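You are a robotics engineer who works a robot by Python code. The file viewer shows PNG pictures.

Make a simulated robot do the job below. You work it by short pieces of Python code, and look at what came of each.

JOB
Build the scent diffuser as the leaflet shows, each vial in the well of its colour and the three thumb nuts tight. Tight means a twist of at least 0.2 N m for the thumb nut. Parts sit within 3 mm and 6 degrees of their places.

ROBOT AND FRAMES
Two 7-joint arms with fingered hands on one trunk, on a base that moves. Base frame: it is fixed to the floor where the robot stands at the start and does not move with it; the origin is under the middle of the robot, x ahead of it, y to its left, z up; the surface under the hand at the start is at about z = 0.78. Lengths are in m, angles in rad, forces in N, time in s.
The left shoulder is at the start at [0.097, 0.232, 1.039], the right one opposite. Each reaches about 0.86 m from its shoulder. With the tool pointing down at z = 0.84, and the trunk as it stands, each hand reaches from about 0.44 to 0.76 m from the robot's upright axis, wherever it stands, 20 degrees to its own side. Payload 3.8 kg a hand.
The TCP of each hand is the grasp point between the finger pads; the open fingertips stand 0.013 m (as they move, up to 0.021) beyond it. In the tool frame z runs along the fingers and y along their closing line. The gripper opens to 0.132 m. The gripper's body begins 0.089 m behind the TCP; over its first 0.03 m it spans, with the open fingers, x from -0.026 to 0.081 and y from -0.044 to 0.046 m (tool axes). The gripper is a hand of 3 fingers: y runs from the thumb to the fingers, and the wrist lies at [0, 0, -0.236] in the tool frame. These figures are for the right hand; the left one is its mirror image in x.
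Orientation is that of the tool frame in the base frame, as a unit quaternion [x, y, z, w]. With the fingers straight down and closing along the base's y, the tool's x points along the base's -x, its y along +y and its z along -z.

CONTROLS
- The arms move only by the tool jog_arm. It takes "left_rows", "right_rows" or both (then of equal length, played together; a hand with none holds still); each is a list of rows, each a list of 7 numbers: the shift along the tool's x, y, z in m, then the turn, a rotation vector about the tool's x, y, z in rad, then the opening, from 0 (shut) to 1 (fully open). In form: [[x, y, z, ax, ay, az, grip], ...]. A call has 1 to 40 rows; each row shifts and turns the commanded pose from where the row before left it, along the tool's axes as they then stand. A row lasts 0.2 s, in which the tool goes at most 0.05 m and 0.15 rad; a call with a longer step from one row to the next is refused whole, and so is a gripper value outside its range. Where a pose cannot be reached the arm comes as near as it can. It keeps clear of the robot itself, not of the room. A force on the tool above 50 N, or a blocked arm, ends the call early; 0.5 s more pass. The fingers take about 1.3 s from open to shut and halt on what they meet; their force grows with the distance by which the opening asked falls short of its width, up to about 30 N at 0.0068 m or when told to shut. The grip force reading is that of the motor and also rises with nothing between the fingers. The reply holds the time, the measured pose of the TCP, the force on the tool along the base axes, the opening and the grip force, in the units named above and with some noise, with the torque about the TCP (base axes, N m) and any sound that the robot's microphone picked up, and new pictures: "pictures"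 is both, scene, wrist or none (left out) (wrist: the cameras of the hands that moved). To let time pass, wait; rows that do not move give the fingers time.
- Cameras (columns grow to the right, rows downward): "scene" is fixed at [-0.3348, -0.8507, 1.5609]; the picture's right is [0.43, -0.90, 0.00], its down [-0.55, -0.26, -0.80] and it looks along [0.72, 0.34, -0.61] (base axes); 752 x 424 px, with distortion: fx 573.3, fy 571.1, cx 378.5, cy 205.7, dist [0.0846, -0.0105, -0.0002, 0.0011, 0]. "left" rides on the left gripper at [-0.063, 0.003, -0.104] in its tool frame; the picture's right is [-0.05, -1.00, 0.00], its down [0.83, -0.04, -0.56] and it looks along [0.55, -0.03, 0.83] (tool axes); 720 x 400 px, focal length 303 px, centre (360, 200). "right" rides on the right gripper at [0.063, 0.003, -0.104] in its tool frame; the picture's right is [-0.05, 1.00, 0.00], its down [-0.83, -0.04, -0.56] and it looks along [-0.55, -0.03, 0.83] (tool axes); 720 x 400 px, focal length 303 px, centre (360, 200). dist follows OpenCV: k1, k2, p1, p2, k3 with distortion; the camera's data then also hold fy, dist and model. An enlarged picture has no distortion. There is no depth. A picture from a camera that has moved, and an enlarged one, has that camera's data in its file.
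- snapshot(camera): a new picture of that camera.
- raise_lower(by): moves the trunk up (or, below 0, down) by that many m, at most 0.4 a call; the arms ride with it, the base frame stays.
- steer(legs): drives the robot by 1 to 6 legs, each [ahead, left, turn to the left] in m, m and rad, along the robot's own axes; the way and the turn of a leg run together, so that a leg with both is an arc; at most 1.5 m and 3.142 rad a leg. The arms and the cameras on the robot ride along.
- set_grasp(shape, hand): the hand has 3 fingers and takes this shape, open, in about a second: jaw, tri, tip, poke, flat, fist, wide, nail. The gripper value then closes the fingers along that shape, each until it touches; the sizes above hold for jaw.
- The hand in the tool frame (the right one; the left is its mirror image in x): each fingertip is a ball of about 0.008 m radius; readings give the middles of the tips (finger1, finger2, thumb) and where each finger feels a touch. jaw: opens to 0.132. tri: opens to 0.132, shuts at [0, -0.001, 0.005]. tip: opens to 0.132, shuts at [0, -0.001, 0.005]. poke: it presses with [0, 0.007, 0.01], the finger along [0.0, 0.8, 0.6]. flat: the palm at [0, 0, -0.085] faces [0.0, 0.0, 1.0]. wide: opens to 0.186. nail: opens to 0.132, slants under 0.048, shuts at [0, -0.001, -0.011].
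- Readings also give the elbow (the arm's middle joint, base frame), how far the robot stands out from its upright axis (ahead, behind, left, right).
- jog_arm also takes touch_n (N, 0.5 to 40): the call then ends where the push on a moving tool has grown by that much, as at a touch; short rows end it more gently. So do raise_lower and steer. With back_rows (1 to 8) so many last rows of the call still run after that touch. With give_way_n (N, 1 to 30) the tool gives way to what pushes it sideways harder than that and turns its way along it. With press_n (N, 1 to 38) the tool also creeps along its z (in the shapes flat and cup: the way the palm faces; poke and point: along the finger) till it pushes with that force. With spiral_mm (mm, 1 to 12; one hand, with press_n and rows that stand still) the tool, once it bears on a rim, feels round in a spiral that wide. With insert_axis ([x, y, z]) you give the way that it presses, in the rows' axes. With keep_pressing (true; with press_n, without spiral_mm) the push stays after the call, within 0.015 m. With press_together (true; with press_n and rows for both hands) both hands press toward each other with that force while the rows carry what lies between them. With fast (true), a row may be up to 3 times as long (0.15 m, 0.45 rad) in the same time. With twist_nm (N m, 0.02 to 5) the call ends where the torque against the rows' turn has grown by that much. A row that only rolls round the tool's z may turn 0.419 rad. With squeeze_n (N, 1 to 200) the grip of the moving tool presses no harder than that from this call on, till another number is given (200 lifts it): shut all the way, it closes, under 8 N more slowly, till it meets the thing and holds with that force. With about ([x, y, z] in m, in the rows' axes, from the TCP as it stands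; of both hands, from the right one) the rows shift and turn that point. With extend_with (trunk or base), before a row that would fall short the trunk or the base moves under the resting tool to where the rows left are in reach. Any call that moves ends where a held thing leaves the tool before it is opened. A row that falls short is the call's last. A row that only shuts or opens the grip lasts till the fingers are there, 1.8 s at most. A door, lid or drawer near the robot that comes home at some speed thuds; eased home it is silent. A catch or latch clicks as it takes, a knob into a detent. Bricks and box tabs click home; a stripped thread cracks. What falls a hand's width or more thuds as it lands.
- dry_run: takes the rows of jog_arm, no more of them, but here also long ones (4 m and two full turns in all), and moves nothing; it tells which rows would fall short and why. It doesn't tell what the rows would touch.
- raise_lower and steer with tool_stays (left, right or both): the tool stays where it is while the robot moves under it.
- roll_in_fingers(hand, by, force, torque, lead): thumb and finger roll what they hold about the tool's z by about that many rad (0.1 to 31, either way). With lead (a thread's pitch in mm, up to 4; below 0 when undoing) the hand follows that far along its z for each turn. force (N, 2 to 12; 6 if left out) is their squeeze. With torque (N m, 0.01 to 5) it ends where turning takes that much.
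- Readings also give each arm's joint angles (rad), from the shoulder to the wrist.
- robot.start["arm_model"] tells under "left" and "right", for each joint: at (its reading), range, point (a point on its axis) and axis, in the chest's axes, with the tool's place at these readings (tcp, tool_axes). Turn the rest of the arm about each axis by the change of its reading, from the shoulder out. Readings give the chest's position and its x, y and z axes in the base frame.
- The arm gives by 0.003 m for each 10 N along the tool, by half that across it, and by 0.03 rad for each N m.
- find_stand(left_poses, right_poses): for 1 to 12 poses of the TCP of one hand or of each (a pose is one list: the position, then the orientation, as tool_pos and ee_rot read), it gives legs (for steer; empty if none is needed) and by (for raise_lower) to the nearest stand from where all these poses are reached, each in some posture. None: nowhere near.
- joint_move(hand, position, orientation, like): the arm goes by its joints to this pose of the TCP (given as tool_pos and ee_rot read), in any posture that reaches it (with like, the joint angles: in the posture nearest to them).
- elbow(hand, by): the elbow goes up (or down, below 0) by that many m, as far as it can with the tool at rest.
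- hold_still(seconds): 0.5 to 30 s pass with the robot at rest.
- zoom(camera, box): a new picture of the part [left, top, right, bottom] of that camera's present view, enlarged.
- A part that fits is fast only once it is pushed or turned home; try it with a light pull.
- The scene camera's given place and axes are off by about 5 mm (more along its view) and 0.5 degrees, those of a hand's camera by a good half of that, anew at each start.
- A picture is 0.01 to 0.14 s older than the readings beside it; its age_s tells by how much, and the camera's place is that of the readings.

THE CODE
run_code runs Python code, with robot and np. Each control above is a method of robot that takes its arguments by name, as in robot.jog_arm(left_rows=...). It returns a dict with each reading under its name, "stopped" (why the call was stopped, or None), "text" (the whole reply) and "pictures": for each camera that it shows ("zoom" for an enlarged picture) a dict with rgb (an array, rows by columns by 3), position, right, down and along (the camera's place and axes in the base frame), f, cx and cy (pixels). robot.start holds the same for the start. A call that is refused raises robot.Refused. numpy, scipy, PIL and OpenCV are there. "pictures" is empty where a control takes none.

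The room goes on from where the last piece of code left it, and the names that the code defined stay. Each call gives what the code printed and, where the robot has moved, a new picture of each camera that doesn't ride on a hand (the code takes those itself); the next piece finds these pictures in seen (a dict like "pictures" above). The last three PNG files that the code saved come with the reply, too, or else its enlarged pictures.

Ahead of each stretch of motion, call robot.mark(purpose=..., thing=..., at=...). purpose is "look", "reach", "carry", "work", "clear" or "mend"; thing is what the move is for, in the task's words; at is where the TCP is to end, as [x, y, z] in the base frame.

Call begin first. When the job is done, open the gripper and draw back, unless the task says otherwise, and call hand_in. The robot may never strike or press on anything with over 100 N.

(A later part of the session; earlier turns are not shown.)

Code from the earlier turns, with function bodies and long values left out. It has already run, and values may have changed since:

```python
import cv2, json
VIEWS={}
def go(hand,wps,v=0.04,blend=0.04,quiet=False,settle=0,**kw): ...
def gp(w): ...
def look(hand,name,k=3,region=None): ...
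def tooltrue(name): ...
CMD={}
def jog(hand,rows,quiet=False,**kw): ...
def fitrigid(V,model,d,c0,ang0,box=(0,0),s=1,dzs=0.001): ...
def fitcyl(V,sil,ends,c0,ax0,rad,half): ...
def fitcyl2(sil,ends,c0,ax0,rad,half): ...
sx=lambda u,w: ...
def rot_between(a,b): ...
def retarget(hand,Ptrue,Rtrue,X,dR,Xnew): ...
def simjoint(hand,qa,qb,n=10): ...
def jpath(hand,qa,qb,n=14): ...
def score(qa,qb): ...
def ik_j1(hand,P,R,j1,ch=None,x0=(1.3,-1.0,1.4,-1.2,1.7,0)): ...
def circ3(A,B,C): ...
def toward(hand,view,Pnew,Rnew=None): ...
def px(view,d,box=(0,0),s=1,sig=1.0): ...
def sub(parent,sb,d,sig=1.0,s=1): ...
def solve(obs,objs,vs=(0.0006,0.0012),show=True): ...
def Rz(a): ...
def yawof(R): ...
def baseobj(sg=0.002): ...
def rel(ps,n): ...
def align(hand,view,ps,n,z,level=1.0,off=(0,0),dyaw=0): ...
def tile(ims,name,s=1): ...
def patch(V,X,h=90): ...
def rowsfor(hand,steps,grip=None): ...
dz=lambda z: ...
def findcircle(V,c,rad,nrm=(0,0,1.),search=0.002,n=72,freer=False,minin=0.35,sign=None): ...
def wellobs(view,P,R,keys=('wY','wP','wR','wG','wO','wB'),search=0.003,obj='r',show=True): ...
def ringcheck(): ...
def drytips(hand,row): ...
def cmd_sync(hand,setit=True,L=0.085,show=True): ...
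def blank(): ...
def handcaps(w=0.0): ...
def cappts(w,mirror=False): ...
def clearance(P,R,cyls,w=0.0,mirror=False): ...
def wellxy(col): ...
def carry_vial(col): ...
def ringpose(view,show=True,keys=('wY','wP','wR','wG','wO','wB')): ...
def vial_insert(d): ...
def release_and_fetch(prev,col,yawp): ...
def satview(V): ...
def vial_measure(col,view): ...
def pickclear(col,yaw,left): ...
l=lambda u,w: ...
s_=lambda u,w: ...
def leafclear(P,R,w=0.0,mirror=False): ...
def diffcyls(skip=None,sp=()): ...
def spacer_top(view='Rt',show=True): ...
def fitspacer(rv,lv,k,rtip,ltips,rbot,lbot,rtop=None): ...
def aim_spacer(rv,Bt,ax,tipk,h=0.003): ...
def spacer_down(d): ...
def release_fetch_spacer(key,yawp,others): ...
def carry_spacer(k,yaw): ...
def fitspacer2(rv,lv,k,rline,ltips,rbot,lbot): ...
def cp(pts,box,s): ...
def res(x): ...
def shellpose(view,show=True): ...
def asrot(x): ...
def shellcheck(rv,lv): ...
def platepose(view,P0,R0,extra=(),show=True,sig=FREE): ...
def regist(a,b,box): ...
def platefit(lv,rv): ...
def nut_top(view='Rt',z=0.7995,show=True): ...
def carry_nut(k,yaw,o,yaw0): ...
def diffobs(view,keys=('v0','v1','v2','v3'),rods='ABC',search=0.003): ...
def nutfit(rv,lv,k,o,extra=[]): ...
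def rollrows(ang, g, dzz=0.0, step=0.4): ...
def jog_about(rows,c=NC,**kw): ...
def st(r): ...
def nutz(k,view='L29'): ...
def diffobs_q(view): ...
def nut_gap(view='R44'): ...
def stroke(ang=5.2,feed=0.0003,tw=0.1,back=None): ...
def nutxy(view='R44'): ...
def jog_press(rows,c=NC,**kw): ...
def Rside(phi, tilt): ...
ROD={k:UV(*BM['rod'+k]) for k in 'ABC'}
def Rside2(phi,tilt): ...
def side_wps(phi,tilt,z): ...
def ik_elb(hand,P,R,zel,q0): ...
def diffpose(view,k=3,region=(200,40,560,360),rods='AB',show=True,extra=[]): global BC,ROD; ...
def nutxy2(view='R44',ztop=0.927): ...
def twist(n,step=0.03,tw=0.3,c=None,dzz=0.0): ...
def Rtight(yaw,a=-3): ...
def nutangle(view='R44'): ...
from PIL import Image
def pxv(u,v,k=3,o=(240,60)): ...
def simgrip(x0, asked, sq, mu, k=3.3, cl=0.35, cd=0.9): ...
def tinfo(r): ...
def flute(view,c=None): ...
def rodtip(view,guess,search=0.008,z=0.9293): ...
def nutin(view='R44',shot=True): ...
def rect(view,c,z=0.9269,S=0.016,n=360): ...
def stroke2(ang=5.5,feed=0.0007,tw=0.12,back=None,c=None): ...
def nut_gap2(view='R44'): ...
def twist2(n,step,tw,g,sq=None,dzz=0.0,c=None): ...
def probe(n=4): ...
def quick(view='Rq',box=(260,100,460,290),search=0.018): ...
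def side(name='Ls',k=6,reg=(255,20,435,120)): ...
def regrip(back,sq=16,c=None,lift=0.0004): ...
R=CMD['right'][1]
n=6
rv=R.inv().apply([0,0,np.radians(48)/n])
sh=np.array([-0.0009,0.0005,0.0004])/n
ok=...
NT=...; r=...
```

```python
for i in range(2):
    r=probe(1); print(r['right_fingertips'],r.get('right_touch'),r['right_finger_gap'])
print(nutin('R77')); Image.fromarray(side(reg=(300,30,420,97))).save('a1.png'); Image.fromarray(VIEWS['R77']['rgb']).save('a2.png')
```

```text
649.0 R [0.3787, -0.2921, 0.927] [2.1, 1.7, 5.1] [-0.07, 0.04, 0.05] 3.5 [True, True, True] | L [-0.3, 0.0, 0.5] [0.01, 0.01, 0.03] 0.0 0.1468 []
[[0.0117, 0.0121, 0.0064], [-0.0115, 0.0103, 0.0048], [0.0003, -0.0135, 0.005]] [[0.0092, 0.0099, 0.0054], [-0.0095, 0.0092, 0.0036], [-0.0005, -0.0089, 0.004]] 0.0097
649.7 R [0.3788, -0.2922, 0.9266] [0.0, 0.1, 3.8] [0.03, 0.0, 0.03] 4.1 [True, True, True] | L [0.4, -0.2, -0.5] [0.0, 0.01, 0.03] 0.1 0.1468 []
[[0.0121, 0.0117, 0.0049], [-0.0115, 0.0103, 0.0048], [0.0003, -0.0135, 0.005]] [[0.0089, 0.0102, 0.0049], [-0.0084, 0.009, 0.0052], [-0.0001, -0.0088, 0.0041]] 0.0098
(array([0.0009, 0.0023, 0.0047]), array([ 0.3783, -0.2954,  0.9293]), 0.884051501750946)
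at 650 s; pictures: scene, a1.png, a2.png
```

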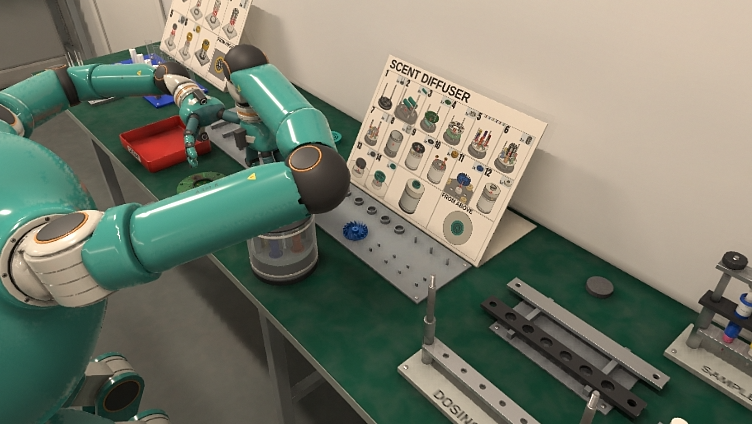

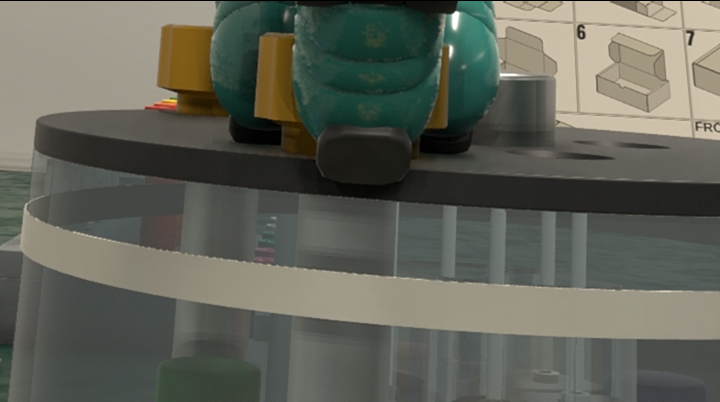

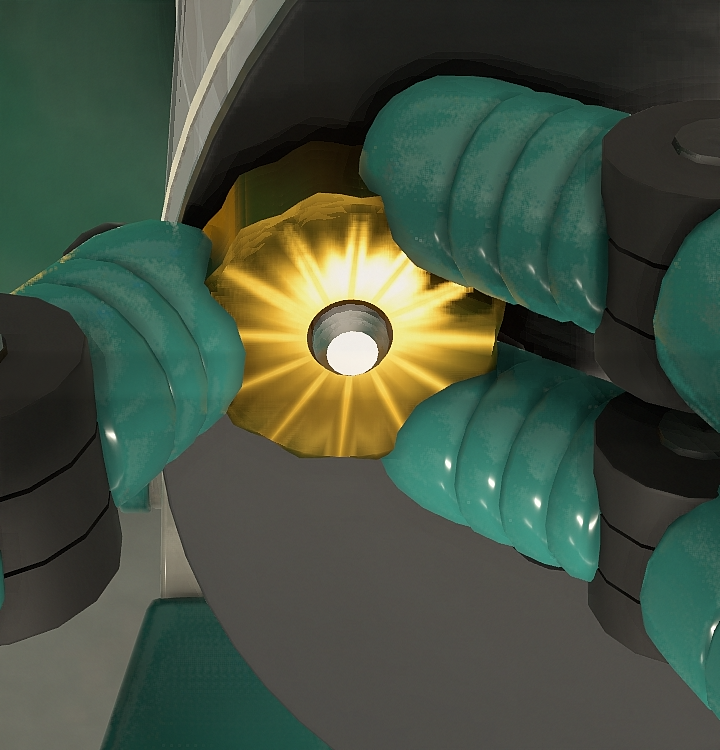

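```python
def clean(r): return bool(r.get('right_touch') and all(t is not None for t in r['right_touch']) and abs(r['right_force'][2])<2.5 and r['right_finger_gap']>0.0148)
up=CMD['right'][1].inv().apply([0,0,0.0011])
r=jog_about([[0]*6+[gp(.023)],[*map(float,up),0,0,0,gp(.023)],[0]*6+[gp(.006)]],c=NT,squeeze_n=6); tinfo(r); print(nutin('R77'),nut_gap2('R77'),CMD['right'][0])
if clean(r) and tooltrue('R77')[0][2]<0.9293:
    r=jog_about([[0]*6+[gp(.006)]],c=NT,squeeze_n=18); tinfo(r); NT=np.array([0.0005,0.0022,0.0045])
    if clean(r):
        r=twist2(8,0.09,0.25,0.006,dzz=-0.0004); print(nutin('R80'),nut_gap2('R80'))
        Image.fromarray(cv2.resize(np.hstack([rect(v,nutin(v,False)[1]) for v in('R79','R77','R80')]),None,fx=1.35,fy=1.35,interpolation=cv2.INTER_CUBIC)).save('a2.png')
Image.fromarray(side(reg=(300,30,420,97))).save('a1.png')
```

```text
stop None t 651.4 P [ 0.379  -0.2921  0.9266] F [0.1, 0.2, 0.4] T [0.01, 0.01, -0.01] gap 0.0153 gf 4.5 q [2.22, 1.12, -1.22, 1.99, -1.26, 1.75, -0.22] None
   tips [[0.0126, 0.0173, 0.0047], [-0.0119, 0.0162, 0.0051], [-0.0003, -0.0162, 0.0041]] [[0.0062, 0.0121, 0.0049], [-0.0076, 0.0119, 0.0045], [-0.0001, -0.0089, 0.0046]] left [0.7, -0.5, -0.7] [0.0, 0.02, 0.02]
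(array([0.0008, 0.0026, 0.0047]), array([ 0.3781, -0.2955,  0.9293]), 0.8807677626609802) (-2.39, 1.0, array([ 0.3784, -0.2925,  0.9274])) [ 0.3771 -0.2924  0.9276]
stop None t 652.1 P [ 0.3791 -0.2922  0.9263] F [-1.0, 0.1, -0.7] T [0.0, 0.0, -0.01] gap 0.0157 gf 14.4 q [2.22, 1.12, -1.22, 1.99, -1.26, 1.75, -0.22] None
   tips [[0.0121, 0.0171, 0.0045], [-0.0116, 0.0146, 0.0055], [-0.0003, -0.0162, 0.0041]] [[0.0065, 0.0118, 0.004], [-0.0065, 0.0111, 0.0047], [0.0001, -0.0083, 0.0047]] left [0.2, 0.0, -0.9] [0.02, -0.03, -0.02]
stop None t 655.6 P [ 0.3792 -0.2935  0.9269] F [-0.5, 0.2, -0.9] T [0.05, -0.02, 0.24] gap 0.0152 gf 18.1 q [2.26, 1.12, -1.29, 1.94, -1.21, 1.72, 0.44] None
   tips [[0.0122, 0.015, 0.0046], [-0.0122, 0.0163, 0.0047], [0.0, -0.0161, 0.0037]] [[0.0067, 0.0117, 0.0055], [-0.0082, 0.0103, 0.005], [0.0007, -0.0096, 0.0039]] left [-0.2, 0.2, -0.1] [-0.01, -0.01, -0.01]
    yaw 208.64 z [-0.0689 -0.0376 -0.9969] left touch False
(array([-0.0016, -0.0061,  0.004 ]), array([ 0.3837, -0.2895,  0.9293]), 0.6729457378387451) (-2.31, 0.68, array([ 0.3794, -0.2936,  0.9277]))
at 656 s; pictures: scene, a2.png, a1.png
```

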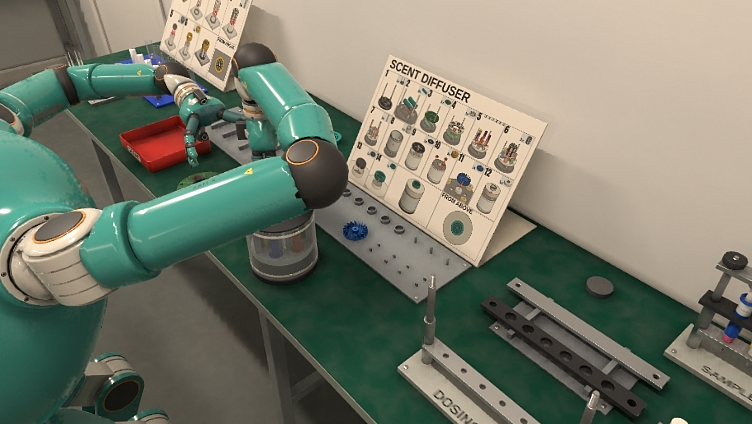

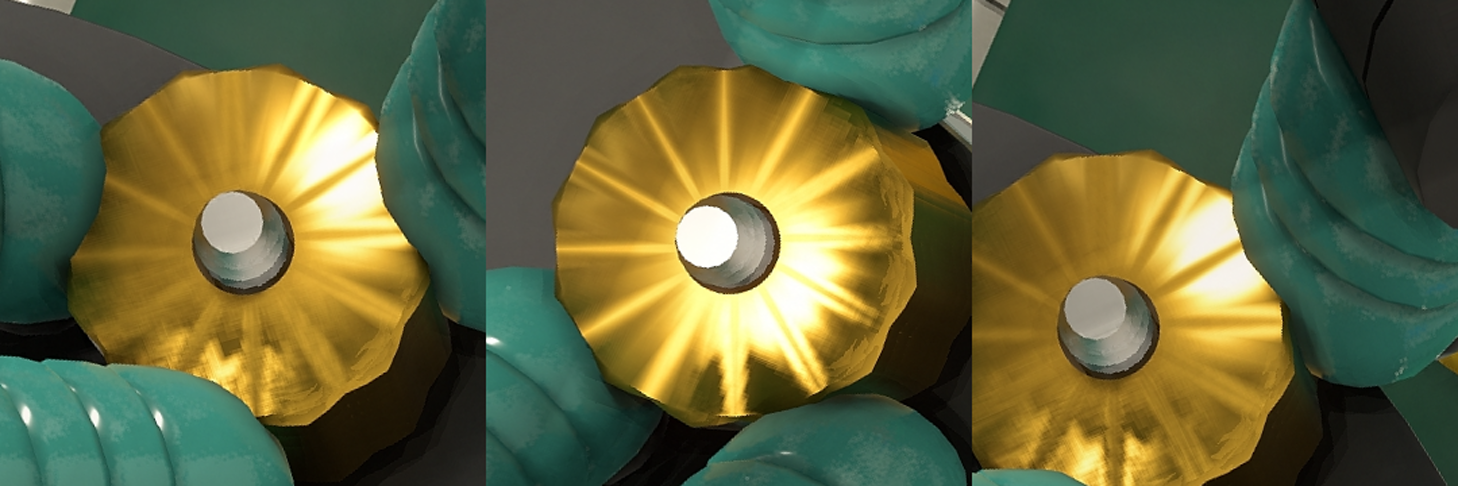

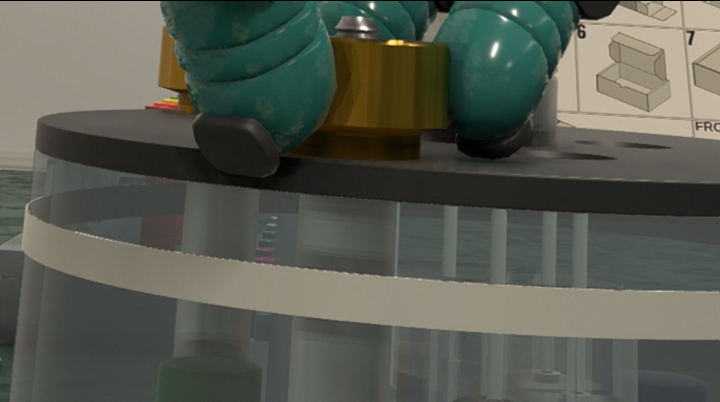

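```python
r=twist2(3,0.078,0.1,0.006); r=probe(2)
look('right','R81',5,(290,120,434,270)); c,s=rodtip('R81',np.array([0.378,-0.2955]),0.003); print(c,s)
c0,_=rodtip('R80',np.array([0.378,-0.2955]),0.003)
Image.fromarray(cv2.resize(np.hstack([rect('R80',c0),rect('R81',c)]),None,fx=2,fy=2,interpolation=cv2.INTER_CUBIC)).save('a2.png')
Image.fromarray(side(reg=(300,30,420,97))).save('a1.png')
```

```text
stop None t 656.5 P [ 0.3806 -0.2944  0.9266] F [1.1, -2.0, 0.0] T [0.03, 0.01, 0.3] gap 0.0153 gf 18.2 q [2.26, 1.13, -1.3, 1.93, -1.2, 1.7, 0.65] None
   tips [[0.0122, 0.015, 0.0046], [-0.0122, 0.0163, 0.0047], [0.0, -0.0161, 0.0037]] [[0.0077, 0.012, 0.0043], [-0.0093, 0.0103, 0.0056], [0.0016, -0.0099, 0.0035]] left [-0.9, -0.2, -0.9] [-0.02, -0.01, -0.01]
    yaw 195.23 z [-0.0757 -0.0206 -0.9969] left touch False
657.0 R [0.3806, -0.2943, 0.9266] [1.4, -2.8, 0.7] [0.0, -0.05, 0.3] 17.9 [True, True, True] | L [0.7, 0.2, -0.3] [-0.01, 0.0, -0.01] 0.1 0.1468 []
657.5 R [0.3806, -0.2943, 0.9266] [0.2, -3.8, 0.4] [0.05, -0.02, 0.3] 17.9 [True, True, True] | L [0.5, 0.2, 0.1] [0.0, 0.0, -0.02] 0.1 0.1468 []
[ 0.377  -0.2958  0.9293] 0.8278071284294128
at 657 s; pictures: scene, a2.png, a1.png
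```

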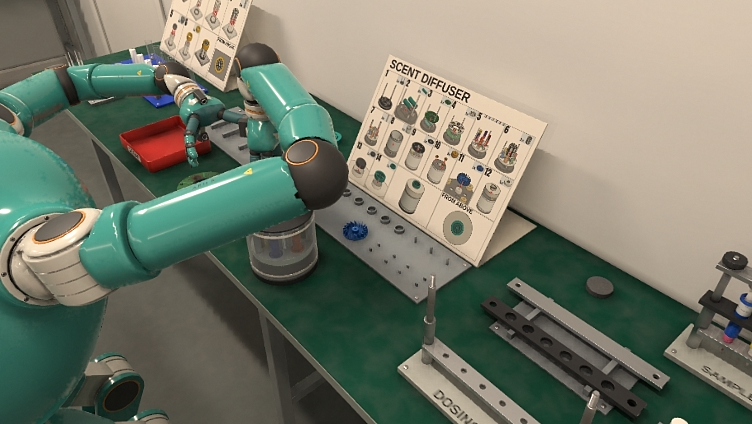

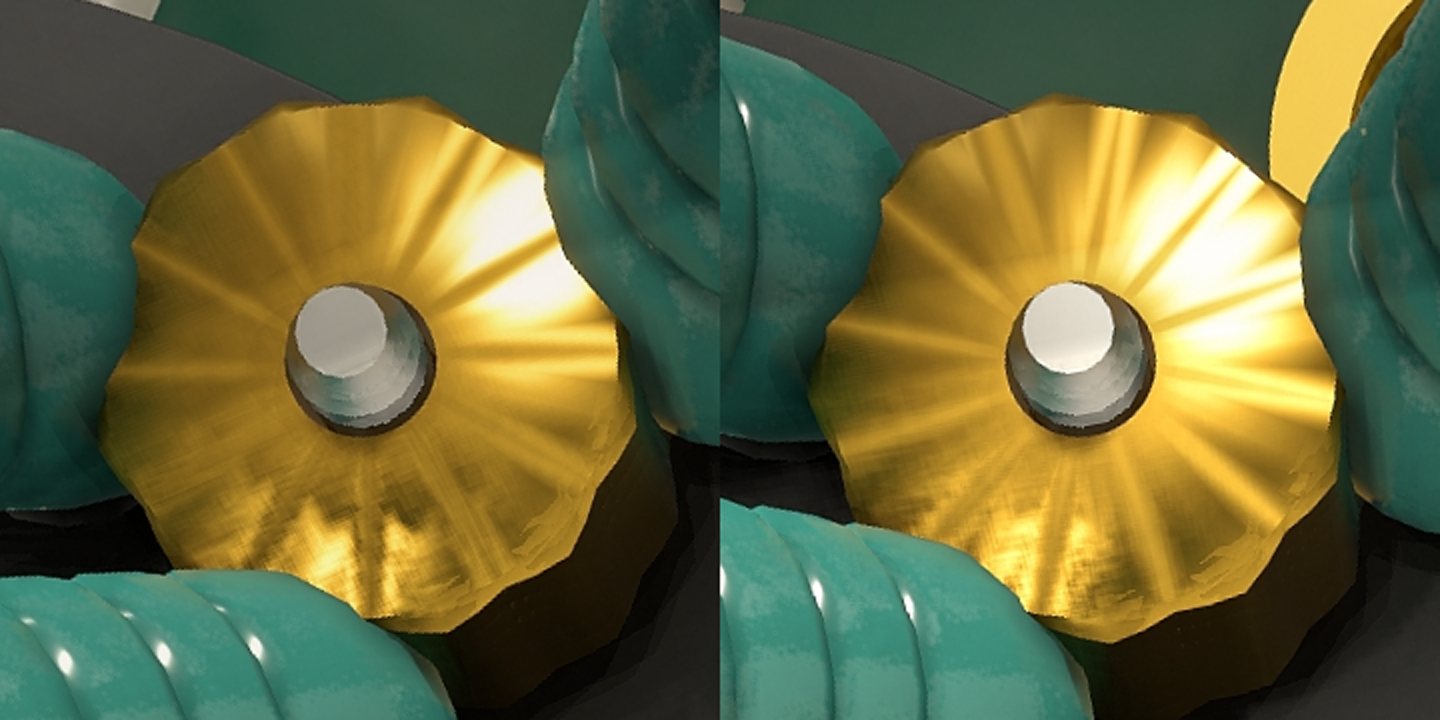

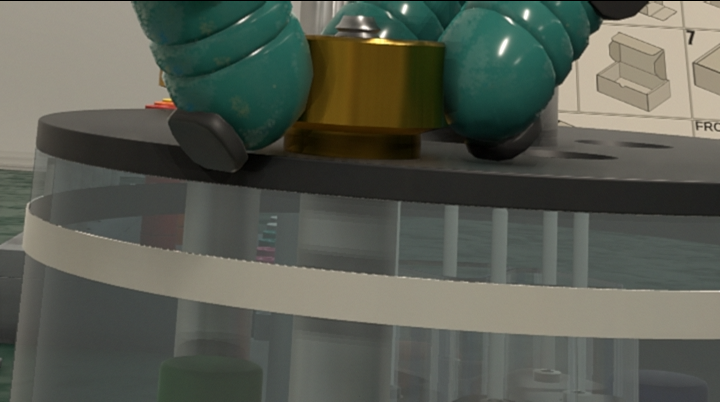

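```python
Pc,Rc=CMD['right']
robot.mark(purpose='clear',thing='thumb nut',at=[float(Pc[0]),float(Pc[1]),0.95])
r=jog('right',[[0]*6+[gp(.027)]],quiet=True); tinfo(r)
look('right','R82',5,(290,120,434,270)); c2,s=rodtip('R82',np.array([0.378,-0.2955]),0.003); print(c2,s)
RODC=ROD['C']+[-0.001,0,0]; Rw=Rtight(143,-4.5); NT=np.array([0.0006,0.0022,0.0045]); Pg=RODC-Rw.apply(NT); Pg[2]=0.9355
robot.mark(purpose='reach',thing='thumb nut',at=[float(x) for x in Pg])
r=go('right',[(np.array([Pc[0],Pc[1],0.959]),None,gp(.028),0.012),(np.array([Pg[0],Pg[1],0.959]),Rw,None,0.02),(Pg,None,None,0.008)],blend=0.012,settle=1,quiet=True,w=0.145); tinfo(r)
o,RODC,s=nutin(); print(o,RODC,s,nut_gap2())
Image.fromarray(cv2.resize(np.hstack([rect('R81',c),rect('R82',c2),rect('R44',RODC)]),None,fx=1.35,fy=1.35,interpolation=cv2.INTER_CUBIC)).save('a2.png')
Image.fromarray(side()).save('a1.png')
```

```text
stop None t 659.1 P [ 0.3804 -0.294   0.9288] F [0.7, -0.5, -0.5] T [0.02, -0.01, -0.03] gap 0.0261 gf 0.1 q [2.26, 1.13, -1.3, 1.93, -1.19, 1.71, 0.66] None
   tips [[0.0129, 0.021, 0.005], [-0.0124, 0.021, 0.0049], [0.0001, -0.022, 0.0035]] None left [-0.1, 0.1, 0.7] [0.0, 0.0, -0.02]
[ 0.377  -0.2944  0.9293] 0.7164055705070496
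stop None t 661.9 P [ 0.3695 -0.3801  0.9358] F [0.0, 0.7, -1.2] T [0.0, 0.01, 0.0] gap 0.0267 gf 0.0 q [2.3, 1.37, -1.41, 1.88, -1.15, 1.67, 1.28] None
   tips [[0.012, 0.0211, 0.0048], [-0.0124, 0.021, 0.0049], [0.0001, -0.022, 0.0035]] None left [-0.3, 0.1, -0.1] [0.02, 0.01, -0.01]
[0.0022 0.0045 0.0049] [ 0.3638 -0.3789  0.9293] 0.824302613735199 (-2.36, 0.9, array([ 0.369 , -0.38  ,  0.9364]))
at 662 s; pictures: scene, a2.png, a1.png
```

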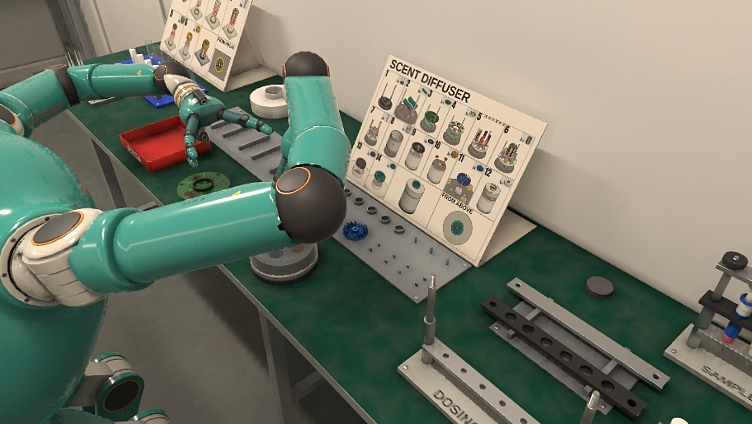

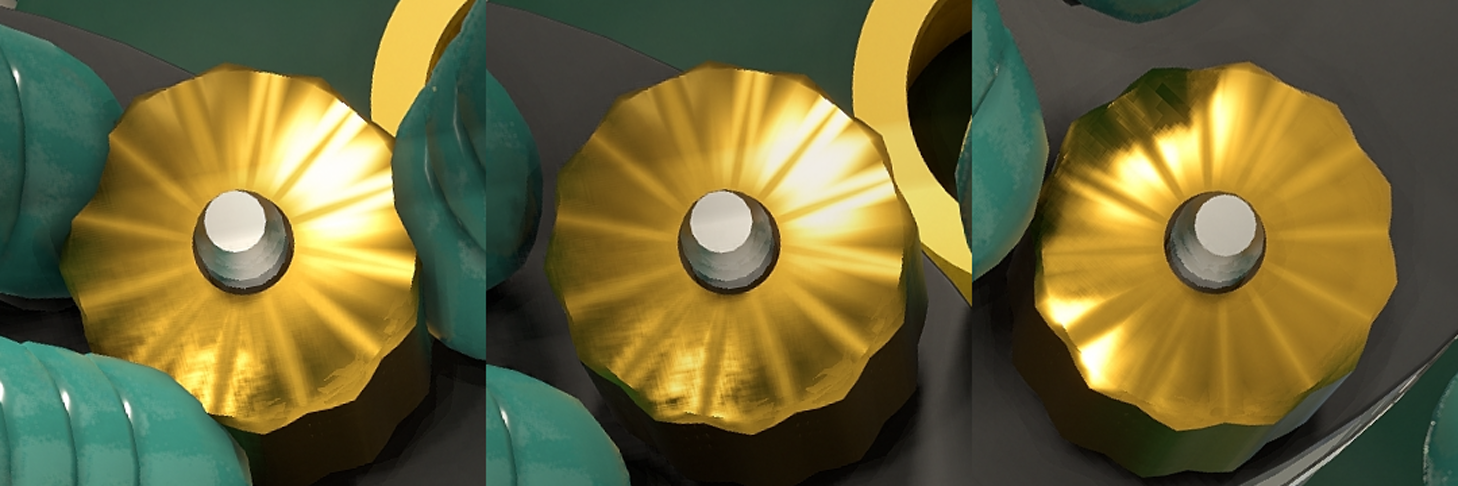

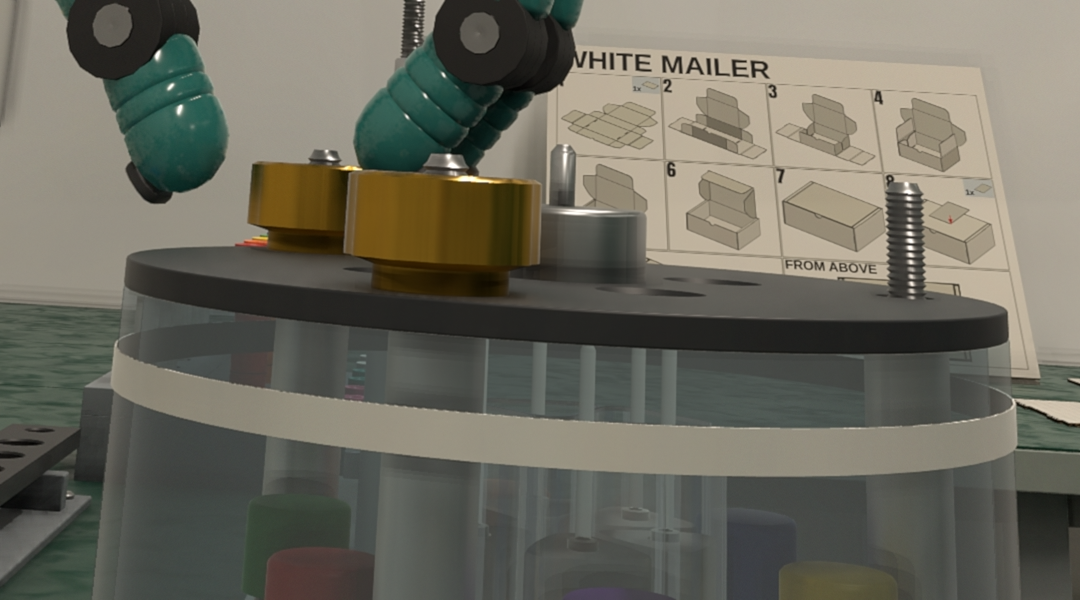

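```python
def settle_on(z=0.9278):
    o,c,s=nutin('R44',False); P,R=tooltrue('R44'); Pc=CMD['right'][0]; d=R.apply([o[0]-NT[0],o[1]-NT[1],0]); d[2]=z-0.5*(P[2]+Pc[2])
    robot.mark(purpose='work',thing='thumb nut',at=[float(x) for x in Pc+d])
    r=go('right',[(Pc+d*[1,1,0.5],None,None,0.003),(Pc+d,None,gp(.025),0.0015)],blend=0.001,quiet=True); tinfo(r); print(nutin(),tooltrue('R44')[0]); return r
r=settle_on()
if r['right_force'][2]<1.5 and tooltrue('R44')[0][2]>0.9268:
    r=jog_about([[0]*6+[gp(.006)]],c=NT,squeeze_n=6); tinfo(r); o,c,s=nutin('R83'); print(o,nut_gap2('R83'))
    if clean(r) and tooltrue('R83')[0][2]<0.9293:
        r=jog_about([[0]*6+[gp(.006)]],c=NT,squeeze_n=18); tinfo(r)
        if clean(r):
            r=twist2(6,0.075,0.25,0.006,dzz=-0.0003); look('right','R84',5,(290,120,434,270)); c2,s=rodtip('R84',c,0.003)
            Image.fromarray(cv2.resize(np.hstack([rect('R83',c),rect('R84',c2)]),None,fx=2,fy=2,interpolation=cv2.INTER_CUBIC)).save('a2.png')
Image.fromarray(side()).save('a1.png')
```

```text
stop None t 663.3 P [ 0.366  -0.3813  0.9276] F [-0.2, 0.8, -0.4] T [0.01, -0.01, -0.03] gap 0.0248 gf 0.0 q [2.28, 1.39, -1.41, 1.91, -1.16, 1.65, 1.28] None
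   tips [[0.0121, 0.02, 0.0052], [-0.0122, 0.02, 0.0057], [-0.0002, -0.0209, 0.0037]] None left [0.2, -0.3, -0.8] [0.02, 0.0, -0.01]
(array([-0.0005,  0.0019,  0.0047]), array([ 0.3642, -0.379 ,  0.9293]), 0.7878102660179138) [ 0.3656 -0.3807  0.9286]
stop None t 664.2 P [ 0.366  -0.3813  0.9275] F [-0.5, 0.3, 0.7] T [-0.02, 0.01, -0.04] gap 0.0165 gf 6.2 q [2.28, 1.39, -1.41, 1.91, -1.16, 1.65, 1.28] None
   tips [[0.0119, 0.0153, 0.0045], [-0.0119, 0.0164, 0.0053], [0.0003, -0.0167, 0.0038]] [[0.0081, 0.0102, 0.0046], [-0.0082, 0.0126, 0.0046], [-0.0009, -0.0097, 0.0048]] left [0.0, 0.2, -1.0] [0.03, -0.01, -0.02]
[-0.0005  0.0018  0.0047] (-2.38, 0.89, array([ 0.3657, -0.3807,  0.9285]))
stop None t 664.7 P [ 0.3661 -0.3814  0.9272] F [-0.2, -0.4, 0.1] T [0.01, 0.02, -0.07] gap 0.0156 gf 18.3 q [2.28, 1.39, -1.41, 1.91, -1.16, 1.65, 1.28] None
   tips [[0.0121, 0.0151, 0.0051], [-0.0117, 0.0165, 0.0045], [0.0005, -0.0159, 0.0038]] [[0.0082, 0.0107, 0.004], [-0.0076, 0.0123, 0.0046], [-0.0012, -0.0095, 0.0044]] left [-0.3, 0.3, 0.5] [-0.01, 0.0, -0.01]
stop None t 667.0 P [ 0.3638 -0.3824  0.9291] F [-0.6, -0.3, 0.5] T [-0.03, -0.04, 0.15] gap 0.0146 gf 17.8 q [2.29, 1.42, -1.42, 1.93, -1.15, 1.61, 1.71] None
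   tips [[0.0117, 0.0135, 0.0057], [-0.0117, 0.0165, 0.0045], [0.0005, -0.0159, 0.0038]] [[0.0079, 0.0091, 0.0039], [-0.0081, 0.0119, 0.0054], [-0.0001, -0.0092, 0.0044]] left [0.1, 0.4, -0.7] [0.01, -0.02, 0.02]
    yaw 117.22 z [-0.0359  0.0698 -0.9969] left touch False
at 667 s; pictures: scene, a2.png, a1.png
```

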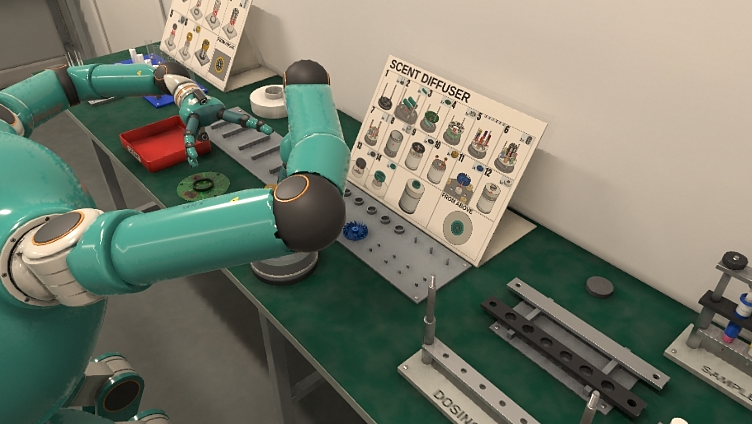

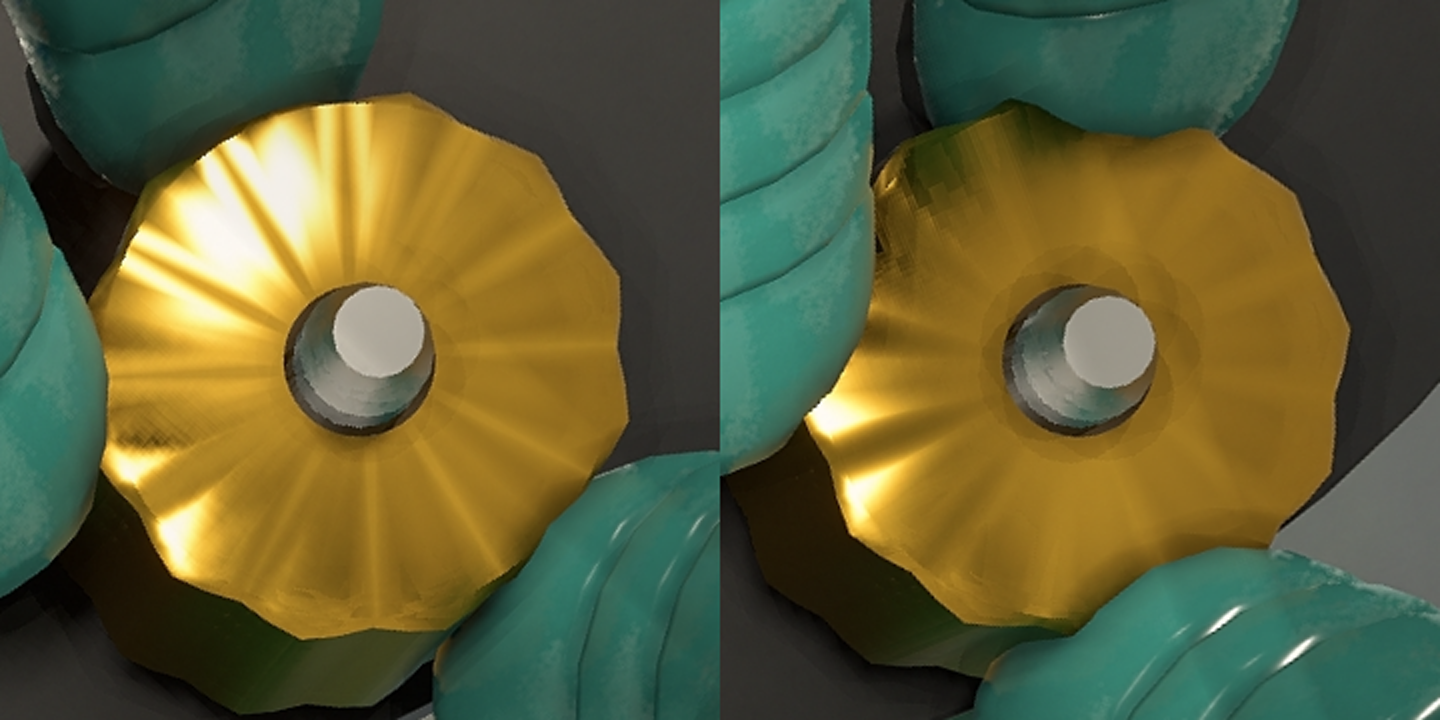

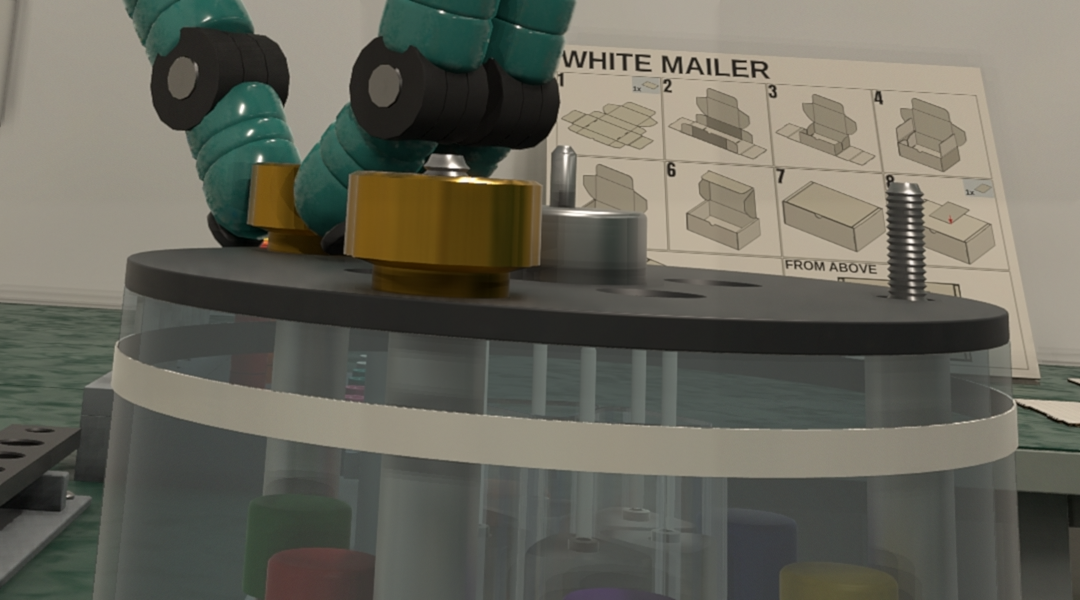

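```python
NT=np.array([-0.0002,0.002,0.0045])
r=twist2(5,0.095,0.14,0.006,dzz=-0.0006); look('right','R85',5,(290,120,434,270)); c3,s=rodtip('R85',c2,0.003); P,R=tooltrue('R85'); print(P,R.inv().apply(c3-P),CMD['right'][0])
Image.fromarray(cv2.resize(np.hstack([rect('R84',c2),rect('R85',c3)]),None,fx=2,fy=2,interpolation=cv2.INTER_CUBIC)).save('a2.png')
Image.fromarray(side()).save('a1.png')
```

```text
stop None t 668.5 P [ 0.3615 -0.383   0.9274] F [-2.0, -1.0, -0.5] T [-0.02, 0.02, 0.25] gap 0.0144 gf 17.5 q [2.3, 1.45, -1.45, 1.96, -1.16, 1.56, 2.18] None
   tips [[0.0117, 0.0135, 0.0057], [-0.0118, 0.0158, 0.0065], [-0.0005, -0.0146, 0.0029]] [[0.0085, 0.0089, 0.0032], [-0.0089, 0.0124, 0.0042], [0.0014, -0.0091, 0.0034]] left [-0.1, 0.2, -0.1] [0.0, 0.01, 0.02]
    yaw 90.00 z [-0.      0.0785 -0.9969] left touch False
[ 0.3618 -0.3825  0.9278] [-0.001   0.0032 -0.0013] [ 0.3632 -0.3819  0.9265]
at 668 s; pictures: scene, a2.png, a1.png
```

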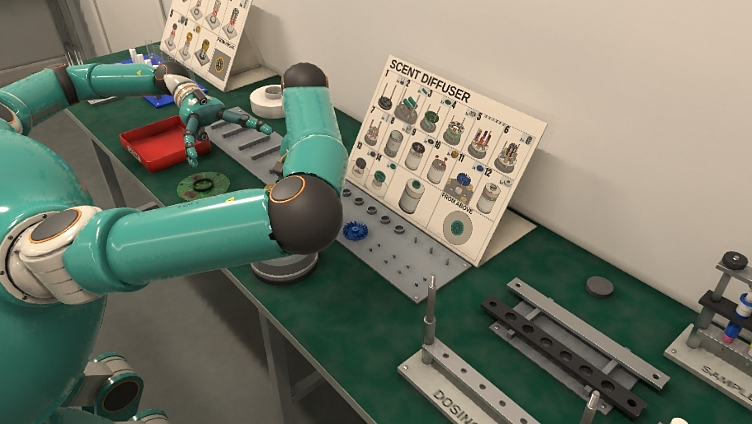

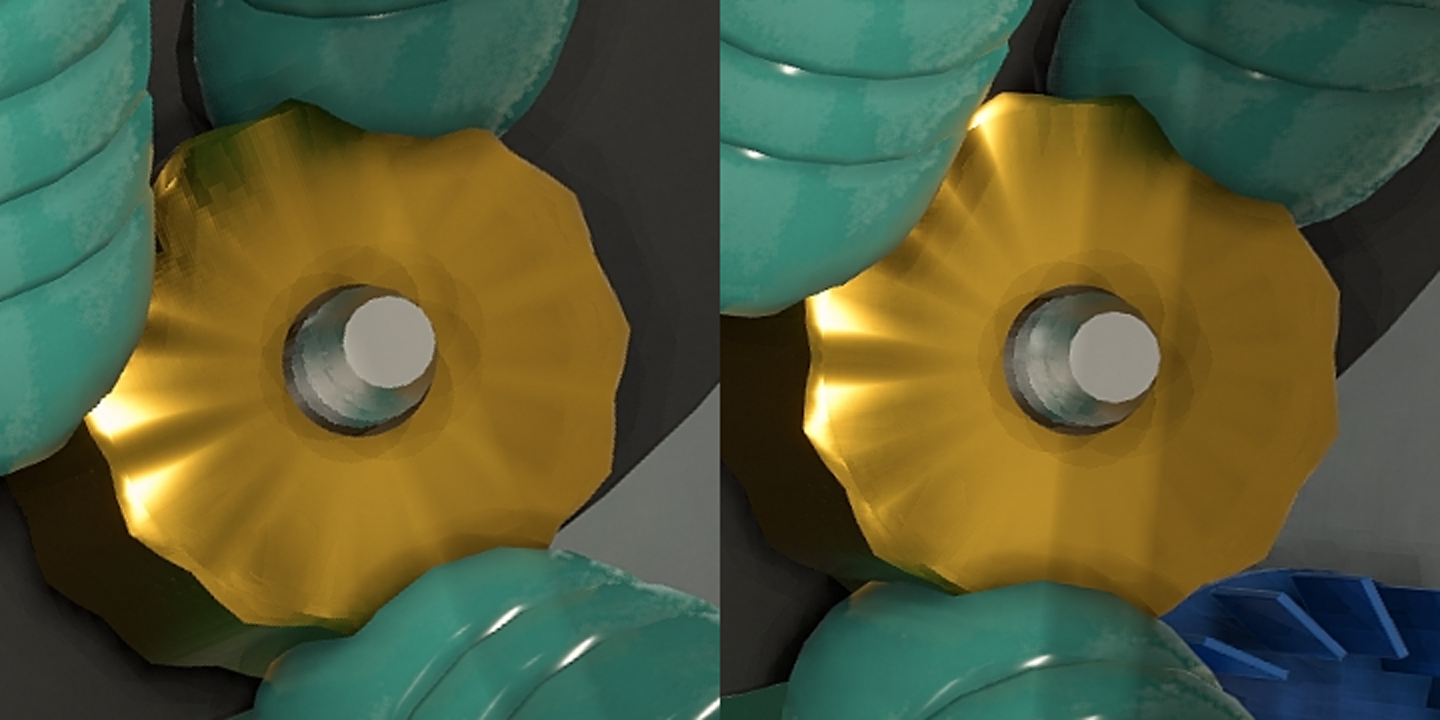

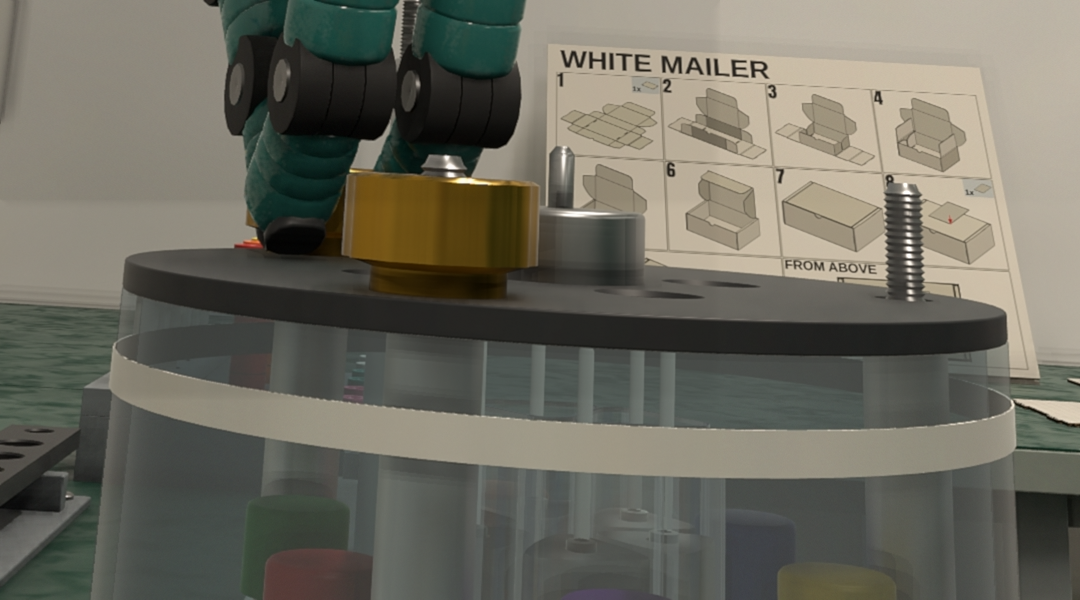

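```python
NT=np.array([-0.0006,0.0026,0.0045])
r=twist2(2,0.095,0.1,0.006); r=probe(1); look('right','R86',5,(290,120,434,270)); c4,s=rodtip('R86',c3,0.003); P,R=tooltrue('R86'); print(P,R.inv().apply(c4-P))
Image.fromarray(cv2.resize(np.hstack([rect('R85',c3),rect('R86',c4)]),None,fx=2,fy=2,interpolation=cv2.INTER_CUBIC)).save('a2.png')
Image.fromarray(side()).save('a1.png')
```

```text
stop None t 669.3 P [ 0.3628 -0.3819  0.9282] F [-3.6, -0.9, -0.6] T [-0.02, -0.02, 0.26] gap 0.015 gf 18.4 q [2.3, 1.46, -1.46, 1.98, -1.17, 1.54, 2.38] None
   tips [[0.0118, 0.0132, 0.0039], [-0.0118, 0.0158, 0.0065], [-0.0005, -0.0146, 0.0029]] [[0.008, 0.01, 0.0031], [-0.0076, 0.0119, 0.0051], [0.0012, -0.0096, 0.0036]] left [0.7, 0.1, 0.1] [-0.01, 0.02, 0.0]
    yaw 79.12 z [ 0.0148  0.077  -0.9969] left touch False
669.8 R [0.3628, -0.3818, 0.9282] [-3.0, -0.3, 0.5] [-0.01, -0.02, 0.25] 18.5 [True, True, True] | L [-0.2, -0.3, -0.1] [-0.04, 0.02, -0.01] 0.1 0.1468 []
[ 0.3634 -0.3819  0.9286] [-0.0016  0.0032 -0.0004]
at 670 s; pictures: scene, a2.png, a1.png
```

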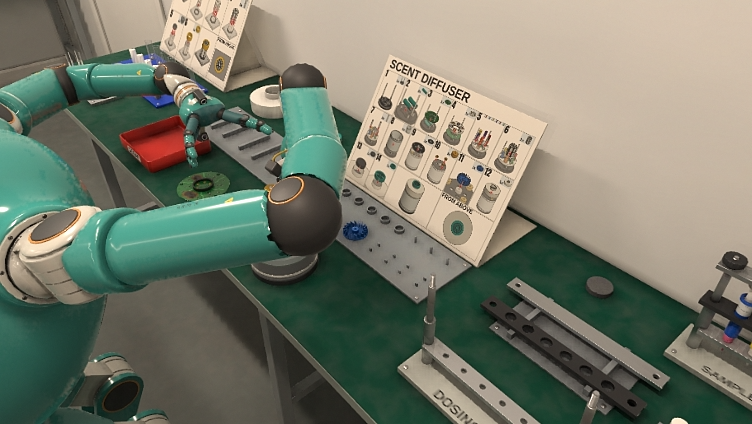

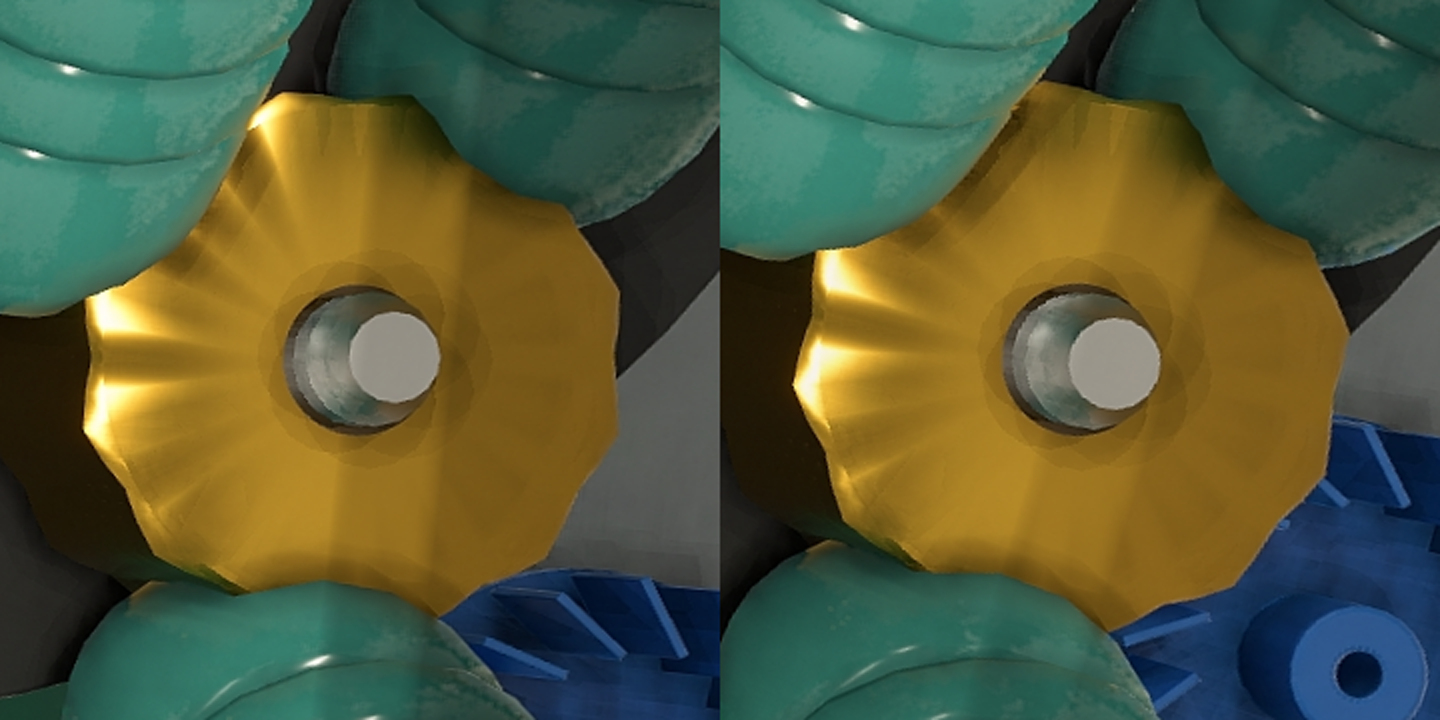

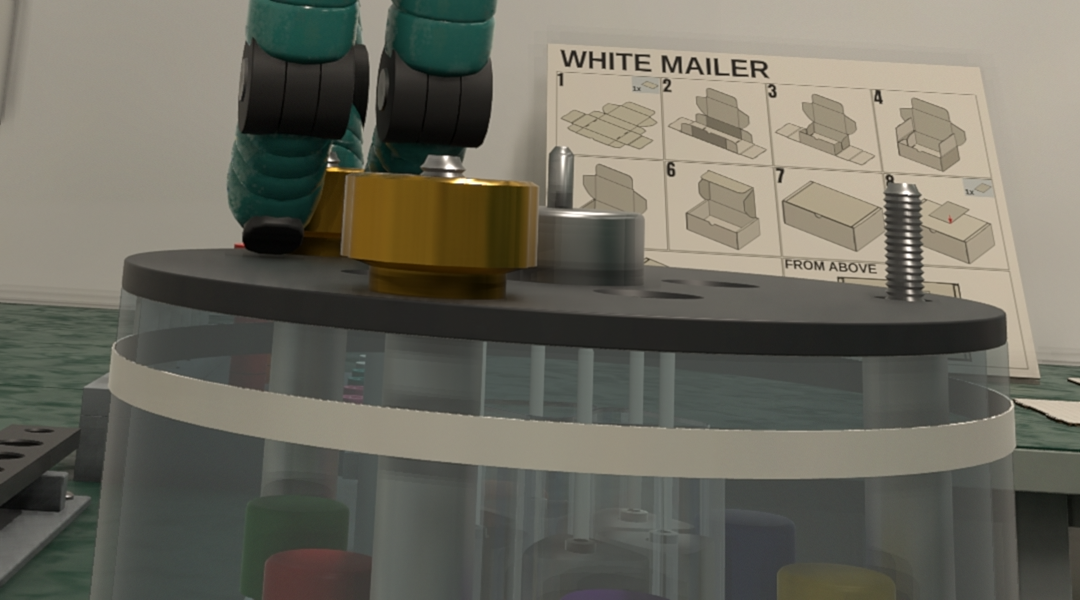

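```python
NT=np.array([-0.001,0.003,0.0045])
r=twist2(3,0.09,0.09,0.006,dzz=0.0004); r=probe(1); look('right','R87',5,(290,120,434,270)); c5,s=rodtip('R87',c4,0.003); P,R=tooltrue('R87'); print(P,R.inv().apply(c5-P))
Image.fromarray(cv2.resize(np.hstack([rect('R86',c4),rect('R87',c5)]),None,fx=2,fy=2,interpolation=cv2.INTER_CUBIC)).save('a2.png')
Image.fromarray(side()).save('a1.png')
```

```text
stop None t 670.8 P [ 0.361  -0.3825  0.9278] F [-3.7, 0.4, -0.3] T [0.01, -0.01, 0.1] gap 0.013 gf 18.3 q [2.31, 1.47, -1.46, 2.0, -1.18, 1.53, 2.66] None
   tips [[0.0126, 0.009, 0.0042], [-0.0121, 0.0141, 0.0053], [-0.0001, -0.0119, 0.0021]] [[0.0066, 0.0105, 0.0097], [-0.0107, 0.0124, 0.0046], [-0.0006, -0.0101, 0.0024]] left [0.1, -0.4, 0.2] [0.0, 0.0, 0.02]
    yaw 63.65 z [ 0.0348  0.0703 -0.9969] left touch False
671.3 R [0.361, -0.3825, 0.9278] [-4.6, 1.7, 0.5] [0.01, 0.0, 0.1] 18.1 [True, True, True] | L [-0.1, 0.6, 0.0] [0.01, 0.02, 0.01] 0.1 0.1468 []
[ 0.361  -0.3819  0.9285] [-0.0022  0.0038 -0.0005]
at 671 s; pictures: scene, a2.png, a1.png
```

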